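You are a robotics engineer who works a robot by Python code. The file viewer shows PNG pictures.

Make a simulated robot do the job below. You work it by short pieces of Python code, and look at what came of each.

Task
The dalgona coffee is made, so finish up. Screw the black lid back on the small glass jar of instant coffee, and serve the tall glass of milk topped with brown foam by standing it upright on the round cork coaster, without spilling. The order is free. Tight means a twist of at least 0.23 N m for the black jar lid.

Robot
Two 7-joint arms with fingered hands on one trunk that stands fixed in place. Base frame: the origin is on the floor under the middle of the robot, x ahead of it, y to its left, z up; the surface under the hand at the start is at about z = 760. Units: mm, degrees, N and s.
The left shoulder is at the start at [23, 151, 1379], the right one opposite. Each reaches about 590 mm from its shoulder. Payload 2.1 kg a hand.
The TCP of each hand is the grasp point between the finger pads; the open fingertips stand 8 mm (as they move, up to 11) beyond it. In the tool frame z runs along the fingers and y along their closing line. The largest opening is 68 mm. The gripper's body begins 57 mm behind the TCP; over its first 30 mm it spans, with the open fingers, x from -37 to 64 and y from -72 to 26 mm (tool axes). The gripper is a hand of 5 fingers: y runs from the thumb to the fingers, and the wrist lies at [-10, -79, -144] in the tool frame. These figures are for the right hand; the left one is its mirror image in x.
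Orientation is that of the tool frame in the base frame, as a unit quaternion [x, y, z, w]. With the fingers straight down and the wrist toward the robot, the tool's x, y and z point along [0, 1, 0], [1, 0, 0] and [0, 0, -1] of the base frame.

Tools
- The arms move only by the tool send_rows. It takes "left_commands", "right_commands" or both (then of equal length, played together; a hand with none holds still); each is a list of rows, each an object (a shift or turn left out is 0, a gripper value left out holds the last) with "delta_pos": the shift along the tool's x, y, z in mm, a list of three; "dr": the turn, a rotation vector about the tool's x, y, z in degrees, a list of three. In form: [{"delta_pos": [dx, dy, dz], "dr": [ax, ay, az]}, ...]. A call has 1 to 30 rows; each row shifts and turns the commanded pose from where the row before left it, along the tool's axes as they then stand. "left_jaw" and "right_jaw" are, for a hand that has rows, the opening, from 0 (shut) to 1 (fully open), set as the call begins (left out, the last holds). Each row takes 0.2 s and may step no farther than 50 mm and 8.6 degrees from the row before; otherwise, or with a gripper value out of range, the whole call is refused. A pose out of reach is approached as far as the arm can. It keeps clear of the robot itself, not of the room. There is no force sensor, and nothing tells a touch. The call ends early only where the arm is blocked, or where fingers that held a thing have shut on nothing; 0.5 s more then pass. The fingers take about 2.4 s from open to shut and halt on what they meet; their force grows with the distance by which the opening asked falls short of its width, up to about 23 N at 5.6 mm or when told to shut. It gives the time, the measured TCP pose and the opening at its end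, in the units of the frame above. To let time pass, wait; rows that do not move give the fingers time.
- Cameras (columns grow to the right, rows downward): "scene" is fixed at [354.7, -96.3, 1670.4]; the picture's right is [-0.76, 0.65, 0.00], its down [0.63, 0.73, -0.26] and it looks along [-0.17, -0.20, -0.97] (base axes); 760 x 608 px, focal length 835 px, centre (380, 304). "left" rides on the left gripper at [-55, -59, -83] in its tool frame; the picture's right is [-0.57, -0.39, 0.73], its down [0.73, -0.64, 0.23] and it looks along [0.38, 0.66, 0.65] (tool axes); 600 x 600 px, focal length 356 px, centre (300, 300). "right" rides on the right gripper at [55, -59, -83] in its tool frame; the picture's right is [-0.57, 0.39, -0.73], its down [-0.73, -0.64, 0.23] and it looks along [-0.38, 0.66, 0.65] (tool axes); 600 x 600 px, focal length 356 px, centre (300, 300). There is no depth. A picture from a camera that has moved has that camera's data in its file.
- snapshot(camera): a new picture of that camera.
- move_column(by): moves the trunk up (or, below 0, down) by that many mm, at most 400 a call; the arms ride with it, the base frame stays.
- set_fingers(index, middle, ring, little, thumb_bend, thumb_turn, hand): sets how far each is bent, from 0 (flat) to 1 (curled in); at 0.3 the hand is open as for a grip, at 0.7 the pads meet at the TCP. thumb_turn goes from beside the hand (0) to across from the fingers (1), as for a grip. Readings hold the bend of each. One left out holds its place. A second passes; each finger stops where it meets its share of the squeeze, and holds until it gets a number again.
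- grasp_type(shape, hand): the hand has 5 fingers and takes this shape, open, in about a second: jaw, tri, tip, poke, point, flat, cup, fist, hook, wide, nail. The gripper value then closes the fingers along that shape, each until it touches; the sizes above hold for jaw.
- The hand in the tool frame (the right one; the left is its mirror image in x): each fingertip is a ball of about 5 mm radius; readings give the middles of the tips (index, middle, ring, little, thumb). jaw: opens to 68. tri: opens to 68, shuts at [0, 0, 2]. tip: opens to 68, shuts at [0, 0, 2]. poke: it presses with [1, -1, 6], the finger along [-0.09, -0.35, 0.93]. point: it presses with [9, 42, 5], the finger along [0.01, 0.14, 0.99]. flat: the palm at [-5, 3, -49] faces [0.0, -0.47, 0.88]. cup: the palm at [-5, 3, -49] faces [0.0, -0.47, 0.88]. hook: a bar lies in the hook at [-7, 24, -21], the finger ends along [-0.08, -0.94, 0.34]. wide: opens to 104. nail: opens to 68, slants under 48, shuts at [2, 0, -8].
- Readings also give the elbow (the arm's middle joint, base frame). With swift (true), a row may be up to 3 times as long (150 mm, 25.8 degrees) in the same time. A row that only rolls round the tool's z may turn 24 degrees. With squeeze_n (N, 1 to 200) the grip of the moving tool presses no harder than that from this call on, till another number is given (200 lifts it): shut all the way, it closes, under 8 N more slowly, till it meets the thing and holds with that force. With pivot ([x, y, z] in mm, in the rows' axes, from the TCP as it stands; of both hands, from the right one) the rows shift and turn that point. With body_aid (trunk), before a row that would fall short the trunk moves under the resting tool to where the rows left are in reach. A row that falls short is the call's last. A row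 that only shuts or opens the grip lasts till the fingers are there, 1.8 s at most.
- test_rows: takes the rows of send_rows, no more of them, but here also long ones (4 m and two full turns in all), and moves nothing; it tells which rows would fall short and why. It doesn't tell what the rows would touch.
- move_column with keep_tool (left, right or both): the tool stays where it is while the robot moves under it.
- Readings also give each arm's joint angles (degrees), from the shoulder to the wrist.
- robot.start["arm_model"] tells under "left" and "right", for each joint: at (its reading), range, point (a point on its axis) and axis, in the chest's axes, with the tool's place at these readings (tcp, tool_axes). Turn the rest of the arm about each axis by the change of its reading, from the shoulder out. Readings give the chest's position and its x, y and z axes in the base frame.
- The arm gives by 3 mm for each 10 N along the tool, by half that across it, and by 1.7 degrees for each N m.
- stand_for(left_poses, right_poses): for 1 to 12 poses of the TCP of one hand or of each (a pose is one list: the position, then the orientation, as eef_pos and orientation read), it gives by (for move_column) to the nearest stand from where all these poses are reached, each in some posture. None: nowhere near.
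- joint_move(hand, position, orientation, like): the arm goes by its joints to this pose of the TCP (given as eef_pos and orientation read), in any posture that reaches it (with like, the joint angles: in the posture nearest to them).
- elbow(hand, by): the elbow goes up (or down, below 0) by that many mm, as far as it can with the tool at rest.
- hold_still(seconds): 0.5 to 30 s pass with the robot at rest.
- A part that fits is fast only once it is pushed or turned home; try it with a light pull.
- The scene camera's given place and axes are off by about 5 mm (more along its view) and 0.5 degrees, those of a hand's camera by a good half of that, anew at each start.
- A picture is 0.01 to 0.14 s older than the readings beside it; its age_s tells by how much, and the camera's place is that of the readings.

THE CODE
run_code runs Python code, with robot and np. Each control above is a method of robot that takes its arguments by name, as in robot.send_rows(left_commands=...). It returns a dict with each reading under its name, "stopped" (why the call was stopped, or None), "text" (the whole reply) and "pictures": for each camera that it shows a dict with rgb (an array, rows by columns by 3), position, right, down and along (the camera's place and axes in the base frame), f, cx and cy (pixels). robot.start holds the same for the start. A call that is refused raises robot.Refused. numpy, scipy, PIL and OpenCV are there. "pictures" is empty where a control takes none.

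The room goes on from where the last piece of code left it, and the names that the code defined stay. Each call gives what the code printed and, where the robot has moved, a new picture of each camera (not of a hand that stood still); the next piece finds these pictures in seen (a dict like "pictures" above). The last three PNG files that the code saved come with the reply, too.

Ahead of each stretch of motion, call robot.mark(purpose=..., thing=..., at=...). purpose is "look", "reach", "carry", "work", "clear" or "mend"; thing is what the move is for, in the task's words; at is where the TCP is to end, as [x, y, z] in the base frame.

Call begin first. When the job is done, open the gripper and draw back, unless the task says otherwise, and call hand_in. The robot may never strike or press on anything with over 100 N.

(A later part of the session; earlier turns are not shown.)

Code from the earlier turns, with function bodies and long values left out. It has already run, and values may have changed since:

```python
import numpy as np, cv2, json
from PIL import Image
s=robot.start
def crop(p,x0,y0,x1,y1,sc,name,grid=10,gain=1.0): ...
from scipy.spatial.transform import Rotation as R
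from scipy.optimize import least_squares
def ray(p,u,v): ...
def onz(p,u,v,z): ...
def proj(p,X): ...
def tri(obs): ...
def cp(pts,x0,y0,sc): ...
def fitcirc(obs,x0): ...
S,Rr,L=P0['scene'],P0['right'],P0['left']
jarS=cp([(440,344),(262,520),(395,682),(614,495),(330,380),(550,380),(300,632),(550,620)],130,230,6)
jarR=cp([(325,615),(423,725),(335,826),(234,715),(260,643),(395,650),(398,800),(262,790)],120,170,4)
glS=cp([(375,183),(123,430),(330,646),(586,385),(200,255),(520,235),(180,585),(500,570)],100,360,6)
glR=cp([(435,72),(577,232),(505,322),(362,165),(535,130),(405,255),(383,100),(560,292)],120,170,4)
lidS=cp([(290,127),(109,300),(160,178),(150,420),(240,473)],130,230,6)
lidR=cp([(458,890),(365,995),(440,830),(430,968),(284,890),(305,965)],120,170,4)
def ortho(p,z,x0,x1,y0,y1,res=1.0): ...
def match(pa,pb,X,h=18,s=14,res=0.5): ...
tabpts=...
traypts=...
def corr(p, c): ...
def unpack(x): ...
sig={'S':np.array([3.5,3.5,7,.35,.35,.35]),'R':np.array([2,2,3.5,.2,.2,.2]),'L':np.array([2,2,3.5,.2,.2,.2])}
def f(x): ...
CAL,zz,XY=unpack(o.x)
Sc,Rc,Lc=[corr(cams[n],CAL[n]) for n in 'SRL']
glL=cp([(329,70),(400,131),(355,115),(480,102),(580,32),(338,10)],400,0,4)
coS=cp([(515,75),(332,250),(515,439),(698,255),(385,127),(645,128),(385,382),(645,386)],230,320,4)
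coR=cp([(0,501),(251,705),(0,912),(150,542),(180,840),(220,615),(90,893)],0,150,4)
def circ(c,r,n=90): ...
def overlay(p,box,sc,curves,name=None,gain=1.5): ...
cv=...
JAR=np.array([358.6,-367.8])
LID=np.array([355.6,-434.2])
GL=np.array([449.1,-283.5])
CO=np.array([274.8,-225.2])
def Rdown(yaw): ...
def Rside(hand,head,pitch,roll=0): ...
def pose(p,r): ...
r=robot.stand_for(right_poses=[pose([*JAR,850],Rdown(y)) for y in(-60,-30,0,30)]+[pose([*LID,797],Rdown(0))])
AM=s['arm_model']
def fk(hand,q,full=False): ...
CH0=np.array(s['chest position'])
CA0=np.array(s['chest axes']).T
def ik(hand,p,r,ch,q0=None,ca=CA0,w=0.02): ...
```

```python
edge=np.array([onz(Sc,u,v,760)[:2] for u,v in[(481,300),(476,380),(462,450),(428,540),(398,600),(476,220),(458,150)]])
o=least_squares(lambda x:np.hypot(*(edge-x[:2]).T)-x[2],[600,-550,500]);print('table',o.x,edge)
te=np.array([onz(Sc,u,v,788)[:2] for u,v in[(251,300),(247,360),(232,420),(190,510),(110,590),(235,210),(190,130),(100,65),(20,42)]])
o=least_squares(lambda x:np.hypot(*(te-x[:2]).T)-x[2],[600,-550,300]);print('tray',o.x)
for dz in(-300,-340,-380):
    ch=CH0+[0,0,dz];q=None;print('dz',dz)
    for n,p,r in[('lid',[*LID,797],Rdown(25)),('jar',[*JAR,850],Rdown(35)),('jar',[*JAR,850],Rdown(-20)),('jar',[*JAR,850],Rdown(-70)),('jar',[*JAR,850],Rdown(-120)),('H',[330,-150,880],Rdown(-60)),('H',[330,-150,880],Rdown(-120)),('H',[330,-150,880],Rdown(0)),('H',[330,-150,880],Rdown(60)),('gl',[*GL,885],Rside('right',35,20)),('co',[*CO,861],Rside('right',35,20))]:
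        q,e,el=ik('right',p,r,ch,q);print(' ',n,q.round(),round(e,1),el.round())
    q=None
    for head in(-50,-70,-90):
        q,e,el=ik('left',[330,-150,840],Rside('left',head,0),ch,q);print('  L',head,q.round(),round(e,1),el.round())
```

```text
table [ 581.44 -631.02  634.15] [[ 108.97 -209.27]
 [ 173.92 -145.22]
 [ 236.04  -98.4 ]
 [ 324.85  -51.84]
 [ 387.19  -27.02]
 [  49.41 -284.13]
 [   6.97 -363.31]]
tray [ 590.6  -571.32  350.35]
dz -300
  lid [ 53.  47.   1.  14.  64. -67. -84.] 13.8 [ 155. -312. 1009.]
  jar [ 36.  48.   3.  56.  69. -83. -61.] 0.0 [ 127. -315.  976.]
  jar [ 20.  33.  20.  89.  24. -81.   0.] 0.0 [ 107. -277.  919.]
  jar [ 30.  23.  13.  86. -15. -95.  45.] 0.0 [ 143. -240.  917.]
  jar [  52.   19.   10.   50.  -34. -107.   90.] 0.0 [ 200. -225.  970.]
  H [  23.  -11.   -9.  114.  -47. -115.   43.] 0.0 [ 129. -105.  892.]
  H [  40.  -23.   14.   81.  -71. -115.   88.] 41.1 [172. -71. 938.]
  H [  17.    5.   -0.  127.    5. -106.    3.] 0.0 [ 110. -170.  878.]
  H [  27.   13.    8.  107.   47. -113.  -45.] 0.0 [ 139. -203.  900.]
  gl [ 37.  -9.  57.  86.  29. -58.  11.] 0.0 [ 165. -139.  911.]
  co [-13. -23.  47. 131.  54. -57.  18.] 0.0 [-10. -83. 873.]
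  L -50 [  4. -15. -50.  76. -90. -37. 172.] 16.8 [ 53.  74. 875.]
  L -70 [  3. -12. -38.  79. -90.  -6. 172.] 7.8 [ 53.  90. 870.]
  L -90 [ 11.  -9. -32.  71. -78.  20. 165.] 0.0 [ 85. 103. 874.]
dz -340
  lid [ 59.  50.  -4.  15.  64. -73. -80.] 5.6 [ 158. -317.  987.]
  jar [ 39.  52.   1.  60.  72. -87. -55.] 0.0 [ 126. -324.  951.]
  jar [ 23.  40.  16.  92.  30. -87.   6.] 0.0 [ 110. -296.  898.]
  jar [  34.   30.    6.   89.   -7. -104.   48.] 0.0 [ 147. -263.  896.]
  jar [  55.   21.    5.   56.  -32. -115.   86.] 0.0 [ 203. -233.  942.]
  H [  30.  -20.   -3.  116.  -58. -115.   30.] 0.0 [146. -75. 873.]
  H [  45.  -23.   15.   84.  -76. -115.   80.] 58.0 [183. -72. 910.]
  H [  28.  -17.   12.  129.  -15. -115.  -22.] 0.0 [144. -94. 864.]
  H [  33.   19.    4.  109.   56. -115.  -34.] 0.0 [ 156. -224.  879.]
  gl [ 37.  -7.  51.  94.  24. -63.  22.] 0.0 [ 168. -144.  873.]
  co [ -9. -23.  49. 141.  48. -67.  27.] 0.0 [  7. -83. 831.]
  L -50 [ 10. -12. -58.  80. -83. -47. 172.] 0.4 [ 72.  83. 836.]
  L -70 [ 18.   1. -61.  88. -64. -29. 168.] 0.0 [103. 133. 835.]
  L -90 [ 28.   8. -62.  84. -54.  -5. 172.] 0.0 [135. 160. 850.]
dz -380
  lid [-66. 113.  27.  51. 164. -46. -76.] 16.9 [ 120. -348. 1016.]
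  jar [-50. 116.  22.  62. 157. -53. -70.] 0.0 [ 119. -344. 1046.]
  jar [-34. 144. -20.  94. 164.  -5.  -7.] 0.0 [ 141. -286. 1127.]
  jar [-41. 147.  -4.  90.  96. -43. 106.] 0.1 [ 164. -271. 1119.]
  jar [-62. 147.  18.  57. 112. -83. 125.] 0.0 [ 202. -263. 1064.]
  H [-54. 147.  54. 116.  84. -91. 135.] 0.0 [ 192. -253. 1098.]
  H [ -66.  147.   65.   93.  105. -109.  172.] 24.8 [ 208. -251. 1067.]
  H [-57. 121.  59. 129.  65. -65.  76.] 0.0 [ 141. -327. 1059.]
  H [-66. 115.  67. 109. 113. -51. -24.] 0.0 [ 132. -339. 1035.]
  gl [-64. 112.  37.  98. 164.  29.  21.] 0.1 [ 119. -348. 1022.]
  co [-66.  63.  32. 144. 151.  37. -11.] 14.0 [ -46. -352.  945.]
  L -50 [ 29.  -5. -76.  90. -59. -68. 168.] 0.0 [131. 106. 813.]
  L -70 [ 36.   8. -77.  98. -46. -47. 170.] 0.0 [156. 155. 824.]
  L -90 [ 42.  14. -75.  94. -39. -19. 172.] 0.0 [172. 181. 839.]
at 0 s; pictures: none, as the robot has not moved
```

```python
def marg(hand,q):
    lo,hi=np.array(AM[hand]['range']).T;return np.minimum(q-lo,hi-q)
def ikm(hand,p,r,ch,q0,ca=CA0):
    m=AM[hand];lo,hi=np.array(m['range']).T
    pc=ca.T@(np.array(p)-ch);Tc=ca.T@r.as_matrix()
    q0=np.clip(np.array(q0,float),lo+.5,hi-.5)
    def f(q):
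        P,T=fk(hand,q);return np.r_[P-pc,3*np.degrees(cv2.Rodrigues(T@Tc.T)[0].ravel()),0.005*(q-q0),0.05*np.maximum(0,25-marg(hand,q))]
    o=least_squares(f,q0,bounds=(lo,hi),max_nfev=60)
    return o.x,np.linalg.norm(o.fun[:6]),ca@fk(hand,o.x,True)[2][3]+ch
for dz in(-320,-360):
    ch=CH0+[0,0,dz];print('dz',dz)
    for yaw in(-10,0,10,15):
        q,e,el=ikm('right',[*LID,795],Rdown(yaw),ch,[30,40,10,60,30,-80,-20]);print(' lid',yaw,q.round(),round(e,1))
    for H in([330,-150,840],[360,-160,850],[330,-200,870],[300,-220,870],[340,-170,880]):
        out=[]
        for yaw in(-120,-90,-60,-30,0,30,60):
            q,e,el=ikm('right',H,Rdown(yaw),ch,[25,10,0,110,0,-100,-yaw*.7]);out.append((yaw,round(marg('right',q).min()) if e<1 else None))
        print(' ',H,out);out=[]
        for head in(-60,-75,-90):
          for pt in(0,15):
            q,e,el=ikm('left',np.array(H)-[0,0,35],Rside('left',head,pt),ch,[20,0,-60,90,-60,-30,160]);out.append((head,pt,round(marg('left',q).min()) if e<1 else None))
        print('      L',out)
```

```text
dz -320
 lid -10 [ 28.  42.  19.  56.  42. -65. -28.] 0.0
 lid 0 [ 33.  43.  19.  47.  47. -67. -44.] 0.0
 lid 10 [ 42.  46.  15.  33.  52. -69. -60.] 0.0
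 lid 15 [ 54.  46.  18.  18.  45. -68. -73.] 0.3
  [330, -150, 840] [(-120, None), (-90, 0), (-60, 6), (-30, 11), (0, 19), (30, 24), (60, 24)]
      L [(-60, 0, None), (-60, 15, 16), (-75, 0, 12), (-75, 15, 25), (-90, 0, 21), (-90, 15, 25)]
  [360, -160, 850] [(-120, None), (-90, 2), (-60, 7), (-30, 12), (0, 23), (30, 24), (60, 24)]
      L [(-60, 0, None), (-60, 15, 13), (-75, 0, 11), (-75, 15, 22), (-90, 0, 18), (-90, 15, 25)]
  [330, -200, 870] [(-120, None), (-90, 3), (-60, 6), (-30, 7), (0, 19), (30, 24), (60, 24)]
      L [(-60, 0, None), (-60, 15, 7), (-75, 0, None), (-75, 15, 16), (-90, 0, 13), (-90, 15, 22)]
  [300, -220, 870] [(-120, None), (-90, 3), (-60, 5), (-30, 4), (0, 12), (30, 21), (60, 24)]
      L [(-60, 0, None), (-60, 15, 3), (-75, 0, None), (-75, 15, 13), (-90, 0, 9), (-90, 15, 19)]
  [340, -170, 880] [(-120, None), (-90, 0), (-60, 3), (-30, 5), (0, 20), (30, 24), (60, 24)]
      L [(-60, 0, None), (-60, 15, 16), (-75, 0, 8), (-75, 15, 22), (-90, 0, 21), (-90, 15, 25)]
dz -360
 lid -10 [ 29.  44.  20.  63.  41. -74. -24.] 0.0
 lid 0 [ 34.  45.  20.  56.  46. -75. -38.] 0.0
 lid 10 [ 40.  47.  16.  45.  51. -77. -52.] 0.0
 lid 15 [ 46.  48.  15.  38.  51. -78. -60.] 0.0
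  [330, -150, 840] [(-120, None), (-90, None), (-60, 2), (-30, 3), (0, 16), (30, 22), (60, 24)]
      L [(-60, 0, None), (-60, 15, 21), (-75, 0, 16), (-75, 15, 26), (-90, 0, 25), (-90, 15, 33)]
  [360, -160, 850] [(-120, None), (-90, None), (-60, 3), (-30, 5), (0, 21), (30, 24), (60, 24)]
      L [(-60, 0, None), (-60, 15, 18), (-75, 0, 13), (-75, 15, 23), (-90, 0, 23), (-90, 15, 25)]
  [330, -200, 870] [(-120, None), (-90, 0), (-60, 3), (-30, 0), (0, 17), (30, 24), (60, 24)]
      L [(-60, 0, 1), (-60, 15, 10), (-75, 0, 9), (-75, 15, 19), (-90, 0, 19), (-90, 15, 24)]
  [300, -220, 870] [(-120, None), (-90, 1), (-60, 2), (-30, 0), (0, 10), (30, 20), (60, 24)]
      L [(-60, 0, 0), (-60, 15, 6), (-75, 0, 7), (-75, 15, 15), (-90, 0, 16), (-90, 15, 20)]
  [340, -170, 880] [(-120, None), (-90, None), (-60, 0), (-30, 0), (0, 19), (30, 24), (60, 24)]
      L [(-60, 0, 11), (-60, 15, 18), (-75, 0, 19), (-75, 15, 22), (-90, 0, 25), (-90, 15, 32)]
at 0 s; pictures: none, as the robot has not moved
```

```python
ST=dict(s);HIST=[]
def upd(r,show=('right',)):
    for k,v in r.items():
        if k not in('pictures',): ST[k]=v
    if r.get('stopped'): print('STOPPED',r['stopped'])
    for h in show:
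        Rm=R.from_quat(ST[h+'_orientation']).as_matrix()
        print(h,'t',ST['clock'],ST[h+'_eef_pos'],'yawY',round(np.degrees(np.arctan2(Rm[1,1],Rm[0,1])),1),'z',Rm[:,2].round(3).tolist(),'w',ST[h+'_gripper_width'],'bend',ST[h+'_bend'],'q',ST[h+'_joint angles'],'el',ST[h+'_elbow'])
    return r
robot.mark(purpose='reach',thing='black lid',at=[233,-298,912])
r=upd(robot.move_column(by=-200),('right','left'));print(r['text'])
if not r['stopped']:
    r=upd(robot.move_column(by=-140,keep_tool='right'),('right','left'));print(r['text'])
```

```text
right t 3.0 [232.1, -297.0, 912.2] yawY 0.0 z [-0.001, 0.001, -1.0] w 68.2 bend [0.3, 0.3, 0.3, 0.3, 0.3, 0.97] q [-39.7, 44.5, 31.7, 128.1, 47.2, -57.9, 9.3] el [-50.0, -312.9, 1059.2]
left t 3.0 [204.7, -37.0, 926.7] yawY 0.0 z [-0.001, 0.004, -1.0] w 67.6 bend [0.3, 0.3, 0.3, 0.3, 0.3, 0.97] q [17.5, 5.3, -71.7, 129.3, -22.2, -115.3, 60.7] el [93.9, 144.6, 967.5]
clock: 3.0
left_eef_pos: [204.7, -37.0, 926.7]
left_orientation: [0.707, 0.707, 0.001, -0.002]
left_gripper_width: 67.6
left_shape: jaw
left_bend: [0.3, 0.3, 0.3, 0.3, 0.3, 0.97]
left_fingertips: [[-3.9, 38.8, 0.8], [7.7, 39.0, 3.4], [18.7, 38.1, -0.1], [28.8, 37.2, -13.3], [-0.1, -38.4, 0.9]]
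left_joint angles: [17.5, 5.3, -71.7, 129.3, -22.2, -115.3, 60.7]
left_elbow: [93.9, 144.6, 967.5]
right_eef_pos: [232.1, -297.0, 912.2]
right_orientation: [0.707, 0.707, 0.0, -0.001]
right_gripper_width: 68.2
right_shape: jaw
right_bend: [0.3, 0.3, 0.3, 0.3, 0.3, 0.97]
right_fingertips: [[4.0, 38.2, 2.5], [-6.1, 38.8, 3.0], [-17.7, 38.8, -0.3], [-28.3, 37.1, -12.3], [0.4, -39.4, 1.1]]
right_joint angles: [-39.7, 44.5, 31.7, 128.1, 47.2, -57.9, 9.3]
right_elbow: [-50.0, -312.9, 1059.2]
trunk travel left (down, up): [-418.0, 486.0]
chest position: [15.4, -2.3, 1179.4]
chest axes: [[0.9983, 0.0001, -0.0582], [0.0, 1.0, 0.0019], [0.0582, -0.0019, 0.9983]]
right t 5.7 [231.9, -296.9, 912.5] yawY 0.2 z [-0.001, 0.001, -1.0] w 68.2 bend [0.3, 0.3, 0.3, 0.3, 0.3, 0.97] q [-37.2, 55.1, 69.3, 141.4, 76.3, -85.7, 17.8] el [-19.6, -344.9, 954.9]
left t 5.7 [204.8, -36.6, 786.2] yawY 0.0 z [-0.001, 0.004, -1.0] w 67.6 bend [0.3, 0.3, 0.3, 0.3, 0.3, 0.97] q [15.8, 3.9, -72.2, 131.3, -28.5, -115.5, 57.1] el [83.2, 141.5, 820.5]
clock: 5.7
left_eef_pos: [204.8, -36.6, 786.2]
left_orientation: [0.707, 0.707, 0.001, -0.002]
left_gripper_width: 67.6
left_shape: jaw
left_bend: [0.3, 0.3, 0.3, 0.3, 0.3, 0.97]
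left_fingertips: [[-3.9, 38.8, 0.8], [7.7, 39.0, 3.4], [18.7, 38.1, -0.1], [28.8, 37.2, -13.3], [-0.1, -38.4, 0.9]]
left_joint angles: [15.8, 3.9, -72.2, 131.3, -28.5, -115.5, 57.1]
left_elbow: [83.2, 141.5, 820.5]
right_eef_pos: [231.9, -296.9, 912.5]
right_orientation: [0.706, 0.708, 0.0, -0.001]
right_gripper_width: 68.2
right_shape: jaw
right_bend: [0.3, 0.3, 0.3, 0.3, 0.3, 0.97]
right_fingertips: [[4.0, 38.2, 2.5], [-6.1, 38.8, 3.0], [-17.7, 38.8, -0.3], [-28.3, 37.1, -12.3], [0.4, -39.4, 1.1]]
right_joint angles: [-37.2, 55.1, 69.3, 141.4, 76.3, -85.7, 17.8]
right_elbow: [-19.6, -344.9, 954.9]
trunk travel left (down, up): [-278.0, 626.0]
chest position: [29.4, -1.8, 1039.0]
chest axes: [[0.9926, 0.0002, -0.1216], [0.0, 1.0, 0.002], [0.1216, -0.002, 0.9926]]
at 6 s; pictures: scene, right, left
```

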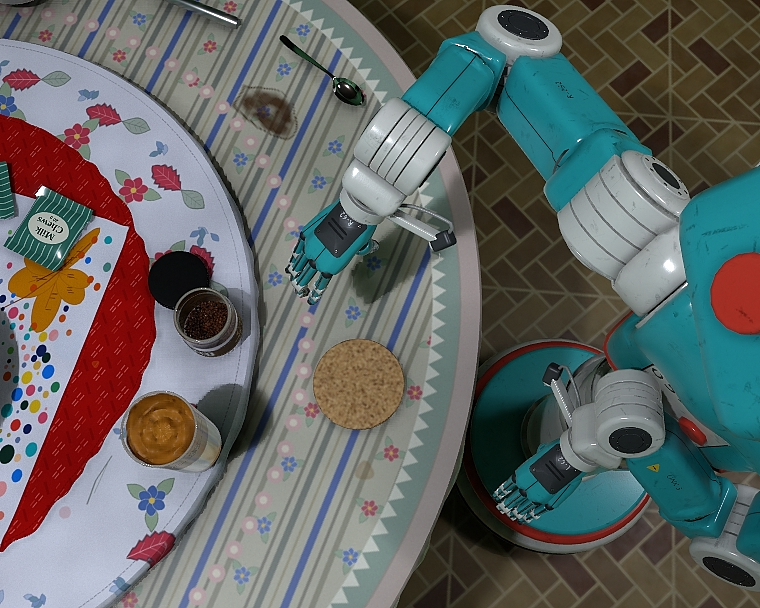

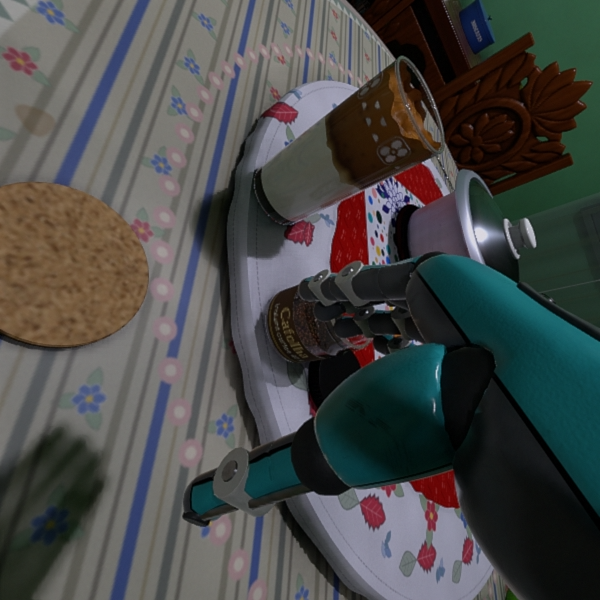

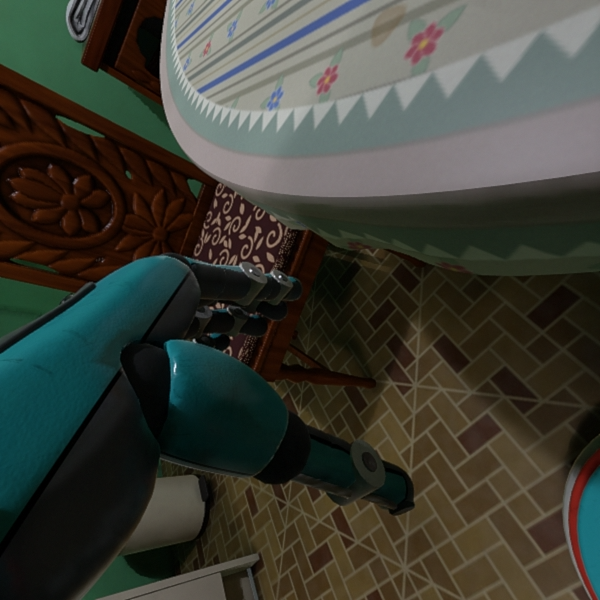

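```python
P1=dict(seen)
views=[('S',S),('R',Rr),('L',L),('R',P1['right']),('L',P1['left'])]
g=cv2.cvtColor(S['rgb'],cv2.COLOR_RGB2GRAY)
tab2=tabpts[:-1]+[(303.3,370),(292.8,422.3),(284.8,448.3),(249.3,524.8),(233.5,549.5),(364,470),(306,319),(305,294),(414.5,392.5),(216,572)]
tray2=traypts+[(192,412)][:0]+[(203,257),(65,512),(98,485),(218,288),(36,375),(62,335),(106,267),(16,476)]
feat=[{'kind':0,'uv':a} for a in tab2]+[{'kind':1,'uv':a} for a in tray2]
ZZ=zz.copy()
for t in feat: t['obs']=[(0,*t['uv'])]
def addview(i,thr=0.9,h=14):
    n,p=views[i];pc=corr(p,CAL[n]);Sc=corr(S,CAL['S']);k=0
    for t in feat:
        t['obs']=[o for o in t['obs'] if o[0]!=i]
        X=onz(Sc,*t['uv'],ZZ[t['kind']]);q=proj(pc,X)[0]
        if 8<q[0]<592 and 8<q[1]<592 and (X-pc['position'])@pc['along']>0:
            if t['kind']==1 and np.hypot(X[0]-590.6,X[1]+571.3)>335: continue
            mx,uv,d=match(Sc,pc,X,h=h,s=5,res=0.25)
            if mx>thr and np.abs(d).max()<4.7: t['obs'].append((i,*uv));k+=1
    print('view',i,'matches',k)
def BA():
    global CAL,ZZ,VC
    T=[t for t in feat if len(t['obs'])>1];nv=len(views)
    idx=[[(j,o[1],o[2]) for j,t in enumerate(T) for o in t['obs'] if o[0]==i] for i in range(nv)]
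    kinds=np.array([t['kind'] for t in T])
    def f(x):
        C={'S':x[0:6],'R':x[6:12],'L':x[12:18]};z=x[18:20];V=x[20:20+6*nv].reshape(nv,6);XY=x[20+6*nv:].reshape(-1,2)
        X=np.c_[XY,z[kinds]];r=[]
        for i,(n,p) in enumerate(views):
            if not idx[i]: continue
            a=np.array(idx[i]);pc=corr(p,C[n]+V[i])
            r.append(((proj(pc,X[a[:,0].astype(int)])-a[:,1:])/0.35).ravel())
        for n in C: r.append(C[n]/sig[n])
        r.append((V/np.array([.3,.3,.3,.07,.07,.07])).ravel());r.append([(z[0]-760)/4])
        return np.concatenate(r)
    Sc=corr(S,CAL['S'])
    x0=np.r_[CAL['S'],CAL['R'],CAL['L'],ZZ,np.zeros(6*nv),np.array([onz(Sc,*t['uv'],ZZ[t['kind']])[:2] for t in T]).ravel()]
    o=least_squares(f,x0,loss='soft_l1',f_scale=2);x=o.x
    CAL={'S':x[0:6],'R':x[6:12],'L':x[12:18]};ZZ=x[18:20];VC=x[20:20+6*nv].reshape(nv,6)
    print(CAL,ZZ,'rms',np.std(o.fun),'\nsd',np.sqrt(np.diag(np.linalg.inv(o.jac.T@o.jac)))[:20])
for i in range(1,5): addview(i)
BA()
def V(i): return corr(views[i][1],CAL[views[i][0]]+VC[i])
Sc,Rc,Lc=V(0),V(1),V(2)
print('jar rim',fitcirc([(Sc,jarS),(Rc,jarR)],[350,-400,850,28]))
print('glass rim',fitcirc([(Sc,glS),(Rc,glR),(Lc,glL)],[450,-300,900,35]))
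print('lid top',fitcirc([(Sc,lidS),(Rc,lidR)],[350,-460,800,30]))
print('coaster',fitcirc([(Sc,coS),(Rc,coR)],[280,-220,765,50]))
overlay(V(3),(230,40,460,430),3,cv,'a.png');
overlay(V(3),(0,160,200,380),4,[circ([*CO,764],50),circ([*CO,760],50)],'b.png');
```

```text
view 1 matches 31
view 2 matches 13
view 3 matches 25
view 4 matches 3
{'S': array([-0.05,  3.65,  4.71,  0.07,  0.02, -0.53]), 'R': array([ 0.81, -0.11,  0.69, -0.04, -0.12,  0.25]), 'L': array([ 0.27,  0.48, -3.9 , -0.1 ,  0.16,  0.1 ])} [759.02 787.71] rms 0.3393209978204128 
sd [2.63 2.66 2.37 0.17 0.17 0.17 1.51 1.52 2.   0.13 0.1  0.12 1.47 1.59 2.05 0.14 0.11 0.13 1.78 1.85]
jar rim (array([ 357.16, -367.64,  852.18,   29.15]), np.float64(0.6785824187758602))
glass rim (array([ 447.81, -283.54,  929.88,   33.69]), np.float64(0.7455062417619063))
lid top (array([ 354.36, -434.01,  798.08,   31.93]), np.float64(0.6901659128837108))
coaster (array([ 273.37, -225.03,  764.46,   49.75]), np.float64(0.4115585152769973))
at 6 s; pictures: a.png, b.png
```

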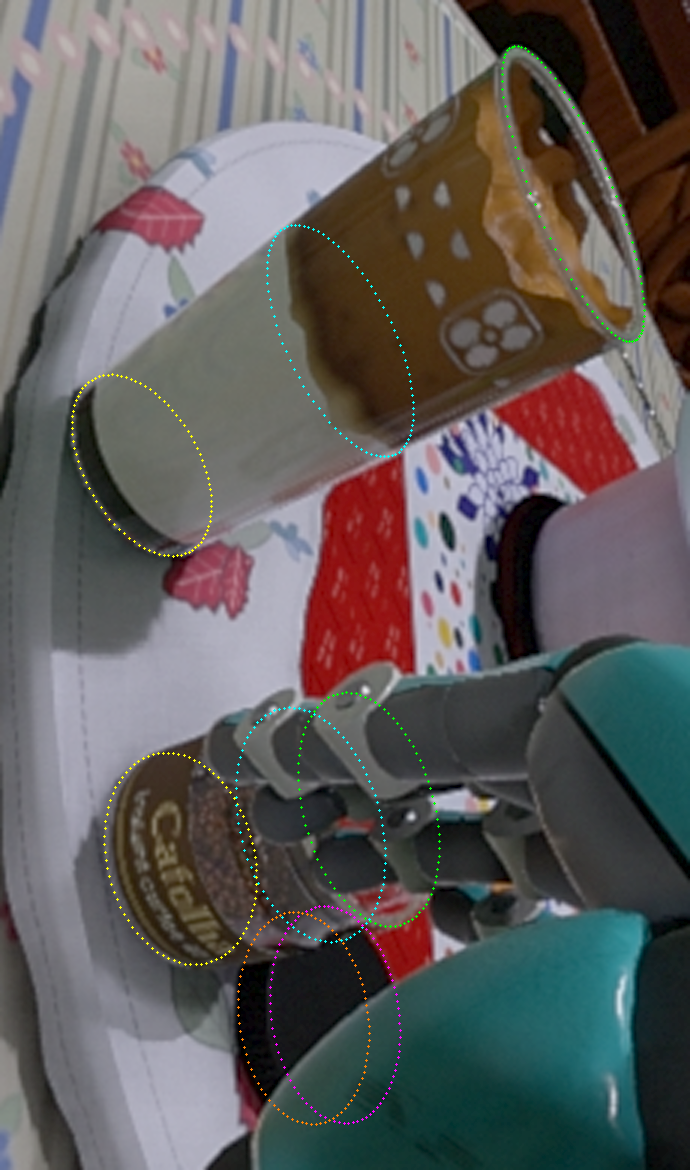

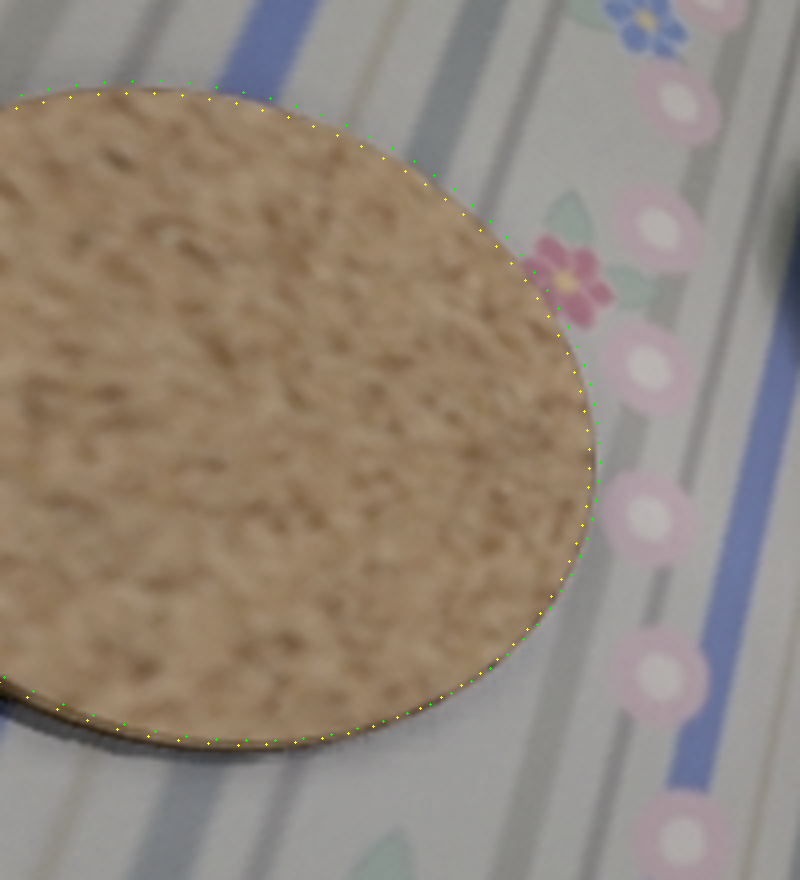

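```python
from scipy.spatial.transform import Slerp
from math import comb
JAR=np.array([357.2,-367.6]);LID=np.array([354.2,-434.0]);GL=np.array([447.8,-283.5]);CO=np.array([273.4,-225.0])
def cur(h): return np.array(ST[h+'_eef_pos'],float),R.from_quat(ST[h+'_orientation'])
CMD={h:cur(h) for h in('left','right')}
def torows(start,poses):
    p,r=start;rows=[]
    for p2,r2 in poses:
        rows.append({'delta_pos':r.inv().apply(np.array(p2)-p).tolist(),'dr':np.degrees((r.inv()*r2).as_rotvec()).tolist()});p,r=np.array(p2),r2
    return rows
def path(start,ctrl,r2,n,ease=0.6,rs=(0,1)):
    p,r=start;C=np.array([p]+[np.array(c,float) for c in ctrl]);k=len(C)-1;sl=Slerp([0,1],R.concatenate([r,r2]));out=[]
    for i in range(1,n+1):
        u=i/n;u=(1-ease)*u+ease*(3*u*u-2*u**3)
        out.append((sum(comb(k,j)*u**j*(1-u)**(k-j)*C[j] for j in range(k+1)),sl(np.clip((u-rs[0])/(rs[1]-rs[0]),0,1))))
    return out
def test(right=None,left=None):
    kw={}
    if right: kw['right_commands']=torows(CMD['right'],right)
    if left: kw['left_commands']=torows(CMD['left'],left)
    r=robot.test_rows(**kw);print('TEST',r['text']);return r
def go(right=None,left=None,**kw):
    sh=[]
    if right: kw['right_commands']=torows(CMD['right'],right);sh.append('right')
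    if left: kw['left_commands']=torows(CMD['left'],left);sh.append('left')
    r=upd(robot.send_rows(**kw),sh)
    for h,ps in(('right',right),('left',left)):
        if ps:
            CMD[h]=cur(h) if r['stopped'] else (np.array(ps[-1][0]),ps[-1][1])
            print('   err',cur(h)[0]-ps[-1][0],np.degrees((cur(h)[1]*ps[-1][1].inv()).as_rotvec()))
    return r
pp=path(CMD['right'],[[290,-420,915],[*LID,905],[*LID,825]],Rdown(10),12)
for p,_ in pp: print(p)
r=test(pp+[(np.array([*LID,795]),Rdown(10))]);print(r.keys())
```

```text
[ 239.8  -312.91  912.76]
[ 251.4  -334.02  912.79]
[ 265.85 -356.86  912.13]
[ 282.09 -378.56  910.15]
[ 298.86 -397.16  906.2 ]
[ 314.84 -411.61  899.69]
[ 328.8  -421.79  890.31]
[ 339.82 -428.2   878.19]
[ 347.48 -431.73  864.04]
[ 351.92 -433.35  849.15]
[ 353.81 -433.91  835.41]
[ 354.2 -434.   825. ]
TEST every row is in reach
right fingertips at the last pose, as now bent (base frame): [[391.0, -424.0, 794.0], [394.0, -434.0, 793.0], [395.0, -445.0, 796.0], [395.0, -455.0, 808.0], [316.0, -441.0, 795.0]]
dict_keys(['stopped', 'text', 'every row is in reach', 'right fingertips at the last pose, as now bent (base frame)', 'pictures'])
at 6 s; pictures: scene
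```

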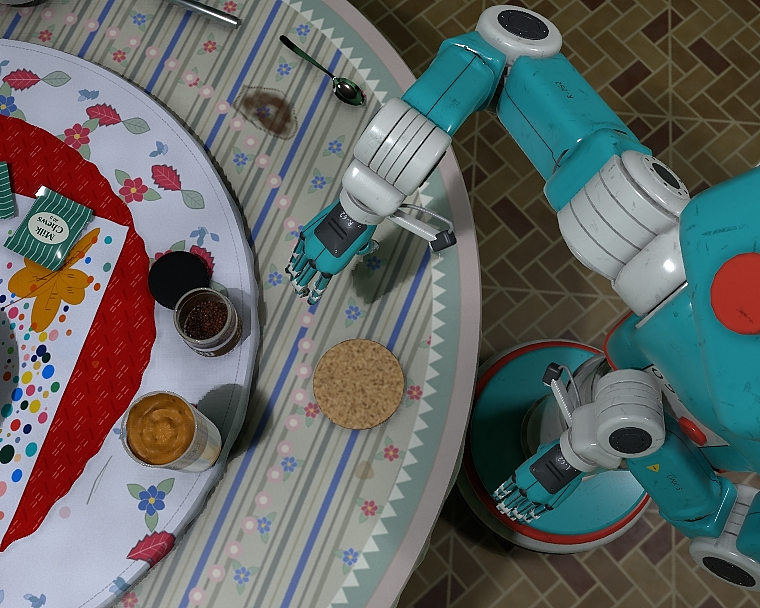

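```python
OFF=np.array([-3.,0,0])  # centre of the lid in the tool frame
def over(c,z,yaw,off=None):
    r=Rdown(yaw);return np.array([c[0],c[1],z])-r.apply(OFF if off is None else off),r
p,r10=over(LID,822,10)
robot.mark(purpose='reach',thing='black lid',at=over(LID,796,10)[0].tolist())
upd(robot.grasp_type(shape='wide',hand='right'));print(ST['right_fingertips'])
r=go(path(CMD['right'],[[290,-420,915],[p[0],p[1]-2,905],p],r10,12),right_jaw=0.77);print(ST['right_fingertips'])
```

```text
right t 6.6 [231.9, -297.0, 912.0] yawY 0.2 z [-0.001, 0.001, -1.0] w 98.0 bend [0.12, 0.15, 0.12, 0.0, 0.0, 1.0] q [-37.3, 55.1, 69.2, 141.3, 76.2, -85.6, 17.8] el [-20.5, -342.5, 956.8]
[[3.5, 55.0, -6.8], [-6.6, 55.6, -9.2], [-18.3, 55.6, -11.0], [-29.8, 50.9, -24.7], [-1.1, -55.7, -10.3]]
right t 10.2 [352.8, -429.5, 823.1] yawY 9.7 z [0.002, -0.001, -1.0] w 80.4 bend [0.26, 0.25, 0.24, 0.18, 0.0, 0.99] q [-56.8, 101.6, 34.1, 64.0, 140.1, -36.7, -51.1] el [110.1, -361.6, 1039.8]
   err [-0.88  1.55  1.1 ] [-0.07 -0.09 -0.34]
[[4.2, 44.6, -0.6], [-7.2, 44.6, -1.6], [-18.4, 45.4, -2.5], [-29.7, 43.2, -17.3], [-0.2, -45.1, -2.5]]
at 10 s; pictures: scene, right
```

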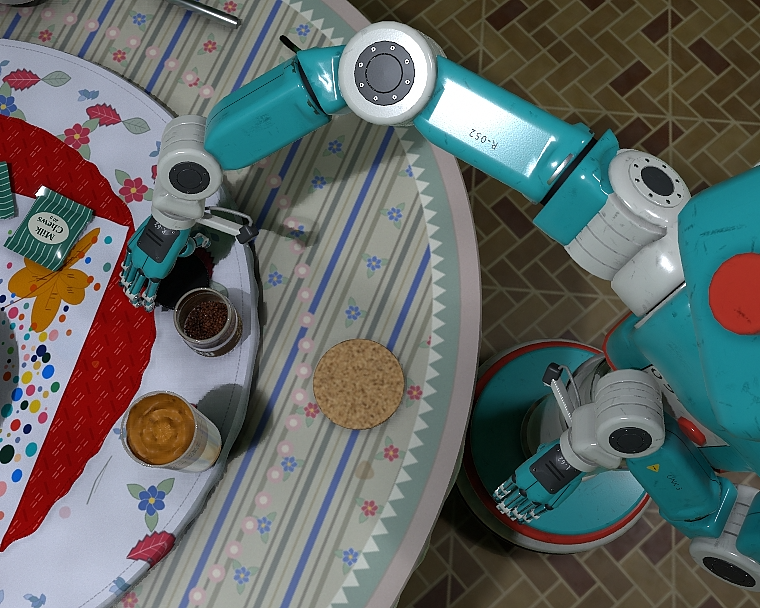

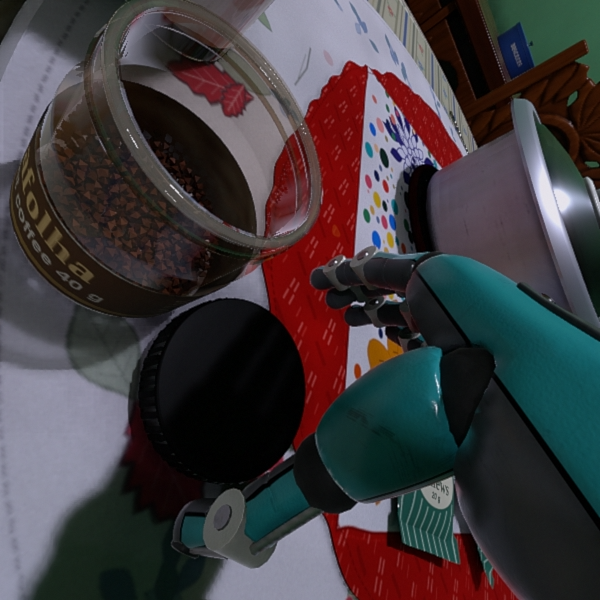

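```python
P2=dict(seen);views.append(('R',P2['right']));addview(5,thr=0.88);BA()
Sc,Rc,Lc=V(0),V(1),V(2);R2=V(5)
print(P2['right']['position'],cur('right')[0]+cur('right')[1].apply([55,-59,-83]))
cv=[circ([*JAR,853],29.2),circ([*JAR,788],30.5),circ([*JAR,835],30.5),circ([*LID,800],31.7),circ([*LID,788],31.7)]
p,r=cur('right');tips=p+r.apply(ST['right_fingertips'])
overlay(R2,(0,0,340,340),3,cv+[tips],'a.png',gain=1.8);overlay(R2,(110,260,380,570),4,cv+[tips],'b.png',gain=2.6);
```

```text
view 5 matches 7
{'S': array([-0.58,  2.65,  3.44, -0.06,  0.07, -0.62]), 'R': array([ 0.87, -0.59,  0.91,  0.06, -0.27,  0.31]), 'L': array([-0.05,  1.33, -3.01, -0.13,  0.12,  0.06])} [758.3 786.3] rms 0.44190151214572315 
sd [2.6  2.49 2.14 0.16 0.17 0.14 1.48 1.43 1.93 0.1  0.1  0.11 1.45 1.54 1.9  0.13 0.11 0.12 1.7  1.74]
[ 286.4 -385.6  904.7] [ 285.28 -385.07  905.94]
at 10 s; pictures: a.png, b.png
```

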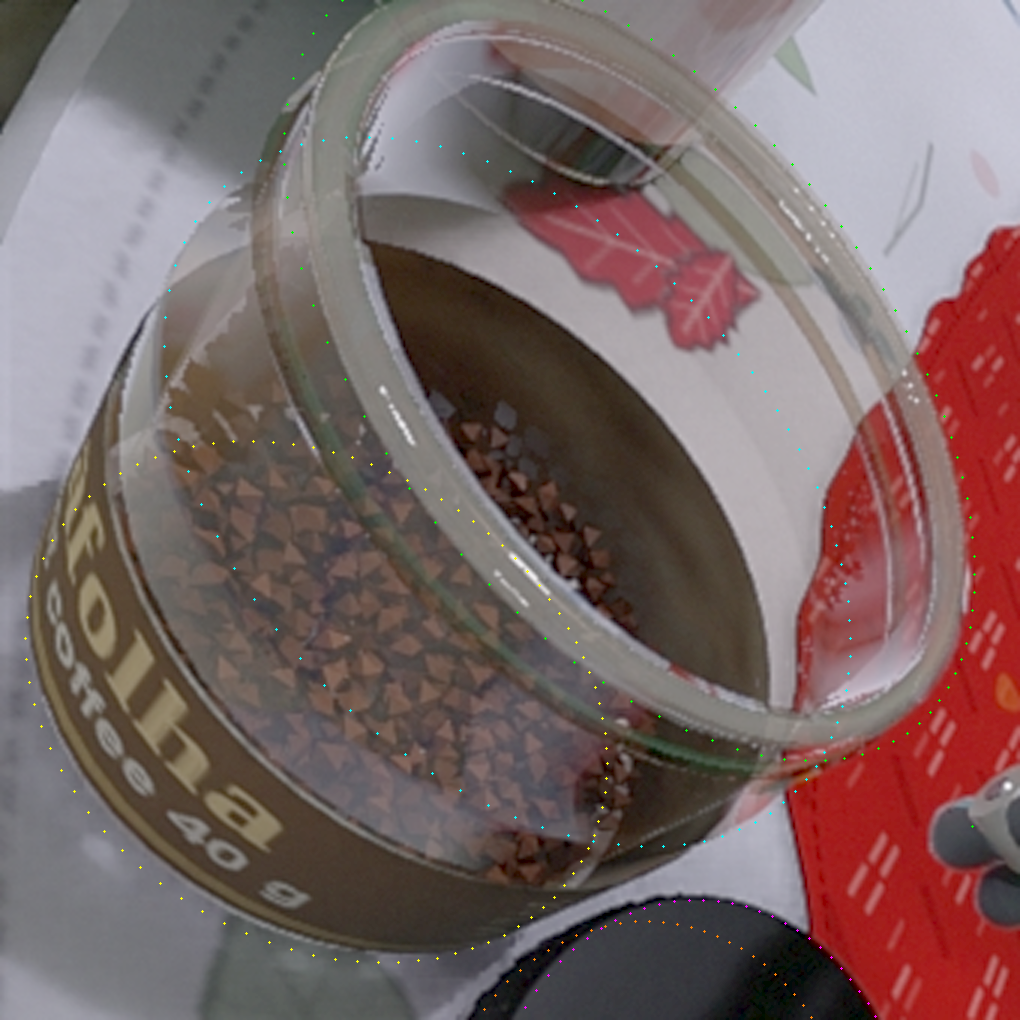

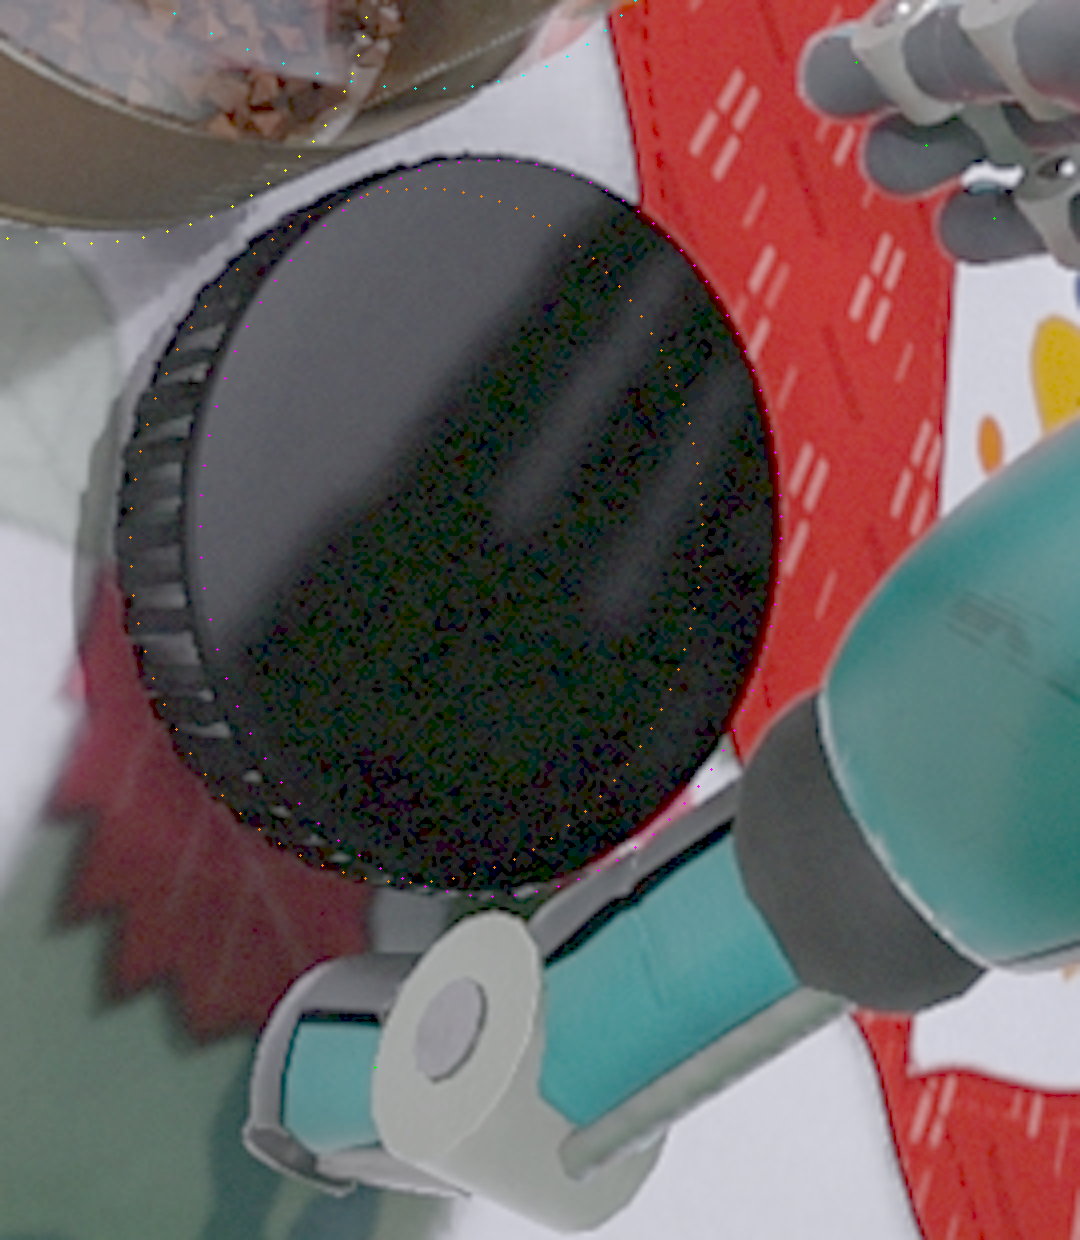

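```python
r=robot.snapshot(camera='right');print(r.keys());print(r['text'][:600])
def fitpx(obs,x0,fixz=None):
    def f(x):
        r=[]
        for p,pts in obs:
            c=proj(p,circ(x[:3],x[3],1441))
            for u in pts:
                d=np.hypot(*(c-u).T);i=min(d.argmin(),1439);t=c[i+1]-c[i];t/=np.linalg.norm(t)
                r.append(t[0]*(u[1]-c[i,1])-t[1]*(u[0]-c[i,0]))
        if fixz is not None: r.append(10*(x[2]-fixz))
        return r
    o=least_squares(f,x0,diff_step=1e-5);return o.x,np.std(o.fun)
lid2=cp([(480,154),(640,205),(735,320),(779,520),(735,730),(640,832),(187,520),(215,370),(290,245),(205,660)],110,260,4)
print('lid top',fitpx([(Sc,lidS[:4]),(Rc,lidR),(R2,lid2)],[354,-434,800,32]))
lidb=cp([(115,540),(140,400),(200,290),(280,218),(150,710),(220,805),(350,875)],110,260,4)
print('lid bottom',fitpx([(R2,lidb)],[354,-434,787,32],fixz=ZZ[1]))
jar2=cp([(965,560),(935,680),(850,740),(700,722),(560,640),(440,510),(350,350),(310,180),(340,50),(690,80),(830,220),(920,370)],0,0,3)
print('jar rim',fitpx([(Sc,jarS),(Rc,jarR),(R2,jar2)],[357,-368,853,29]))
jar2i=cp([(360,190),(400,335),(480,490),(600,620),(770,710),(900,660),(928,560),(890,400),(800,245),(680,120),(490,25),(385,80)],0,0,3)
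for z in(852,853,854,855): print('jar inner',fitpx([(R2,jar2i)],[357,-368,853,26],fixz=z))
print('glass rim',fitpx([(Sc,glS),(Rc,glR),(Lc,glL)],[448,-283,930,34]))
print('coaster',fitpx([(Sc,coS),(Rc,coR)],[274,-225,765,50]))
```

```text
dict_keys(['stopped', 'text', 'taken', 'pictures'])
taken
lid top (array([ 354.21, -433.22,  799.73,   32.02]), np.float64(0.8736227701221283))
lid bottom (array([ 354.49, -433.58,  786.3 ,   32.2 ]), np.float64(0.27882931700134994))
jar rim (array([ 358.75, -367.26,  851.64,   28.67]), np.float64(0.8993187756557861))
jar inner (array([ 357.23, -367.01,  852.  ,   24.77]), np.float64(2.6111357425231096))
jar inner (array([ 355.94, -367.36,  852.99,   24.32]), np.float64(2.6088061129980424))
jar inner (array([ 354.61, -367.71,  853.99,   23.84]), np.float64(2.610136847263921))
jar inner (array([ 353.3 , -368.07,  854.99,   23.37]), np.float64(2.6102009042551018))
glass rim (array([ 448.79, -282.83,  929.07,   33.75]), np.float64(0.7469372950049105))
coaster (array([ 273.97, -223.91,  763.82,   49.81]), np.float64(0.40272309310386833))
at 10 s; pictures: none, as the robot has not moved
```

```python
LID=np.array([354.3,-433.6]);JAR=np.array([358.0,-367.3])
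p,_=over(LID,796,10)
robot.mark(purpose='reach',thing='black lid',at=p.tolist())
r=go(path(CMD['right'],[p],r10,4));print(ST['right_fingertips'])
r=go([CMD['right']],right_jaw=0,squeeze_n=10);print(ST['right_fingertips']);print(r['text'])
```

```text
right t 11.5 [352.2, -431.9, 797.6] yawY 9.7 z [0.002, -0.001, -1.0] w 80.4 bend [0.26, 0.25, 0.24, 0.18, 0.0, 0.99] q [-66.8, 104.4, 35.7, 60.8, 152.4, -32.9, -60.5] el [121.1, -357.2, 1036.4]
   err [-1.58 -1.25  1.6 ] [-0.07 -0.09 -0.34]
[[4.2, 44.6, -0.6], [-7.2, 44.6, -1.6], [-18.4, 45.4, -2.5], [-29.7, 43.2, -17.3], [-0.2, -45.1, -2.5]]
right t 13.4 [352.1, -432.1, 798.0] yawY 9.7 z [0.002, -0.001, -1.0] w 63.2 bend [0.37, 0.39, 0.41, 0.44, 0.34, 0.98] q [-66.7, 104.5, 35.7, 60.6, 152.4, -33.0, -60.4] el [121.1, -357.2, 1036.4]
   err [-1.68 -1.45  2.  ] [-0.07 -0.09 -0.34]
[[4.6, 30.8, 4.6], [-7.1, 30.7, 1.9], [-18.0, 28.7, 0.2], [-27.8, 27.9, -8.8], [0.1, -37.0, 2.4]]
clock: 13.4
left_eef_pos: [204.5, -37.1, 785.9]
left_orientation: [0.707, 0.707, 0.001, -0.002]
left_gripper_width: 67.6
left_shape: jaw
left_bend: [0.3, 0.3, 0.3, 0.3, 0.3, 0.97]
left_fingertips: [[-3.9, 38.8, 0.8], [7.7, 39.0, 3.4], [18.7, 38.1, -0.1], [28.8, 37.2, -13.3], [-0.1, -38.4, 0.9]]
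left_joint angles: [15.7, 4.1, -72.3, 131.4, -28.6, -115.4, 57.2]
left_elbow: [83.2, 141.5, 820.5]
right_eef_pos: [352.1, -432.1, 798.0]
right_orientation: [0.645, 0.764, 0.0, 0.001]
right_gripper_width: 63.2
right_shape: wide
right_bend: [0.37, 0.39, 0.41, 0.44, 0.34, 0.98]
right_fingertips: [[4.6, 30.8, 4.6], [-7.1, 30.7, 1.9], [-18.0, 28.7, 0.2], [-27.8, 27.9, -8.8], [0.1, -37.0, 2.4]]
right_joint angles: [-66.7, 104.5, 35.7, 60.6, 152.4, -33.0, -60.4]
right_elbow: [121.1, -357.2, 1036.4]
right joints allow a turn about the tool's z of: [50.0, 0.0]
trunk travel left (down, up): [-278.0, 626.0]
chest position: [29.7, -1.9, 1038.9]
chest axes: [[0.9925, 0.0003, -0.1225], [0.0, 1.0, 0.0023], [0.1225, -0.0023, 0.9925]]
at 13 s; pictures: scene, right
```

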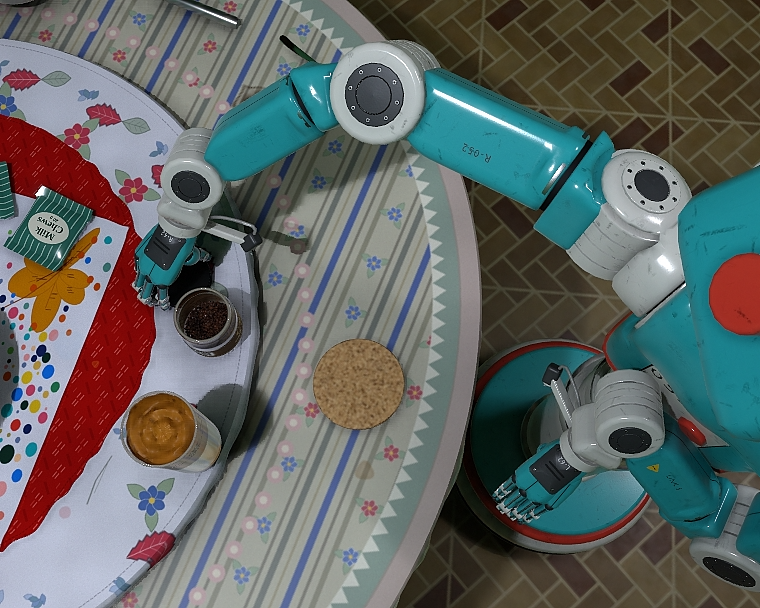

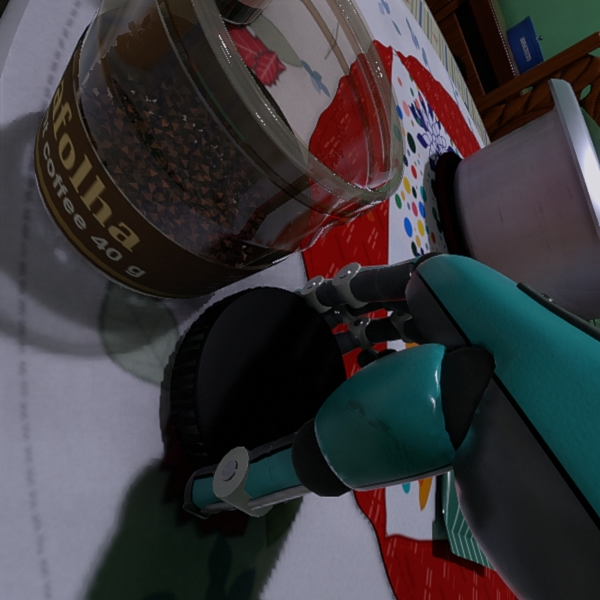

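```python
P3=dict(seen);R3=corr(P3['right'],CAL['R'])
p,r=cur('right');tips=p+r.apply(ST['right_fingertips'])
cv=[circ([*JAR,852],28.7,200),circ([*JAR,787],30.5,200),circ([*JAR,835],30.5,200),circ([*LID,800],32,200),circ([*LID,786.5],32,200)]
overlay(R3,(0,0,420,340),2.5,cv+[tips],'a.png',gain=1.8);overlay(R3,(140,250,420,540),4,cv[3:]+[tips],'b.png',gain=2.6);
```

```text
at 13 s; pictures: a.png, b.png
```

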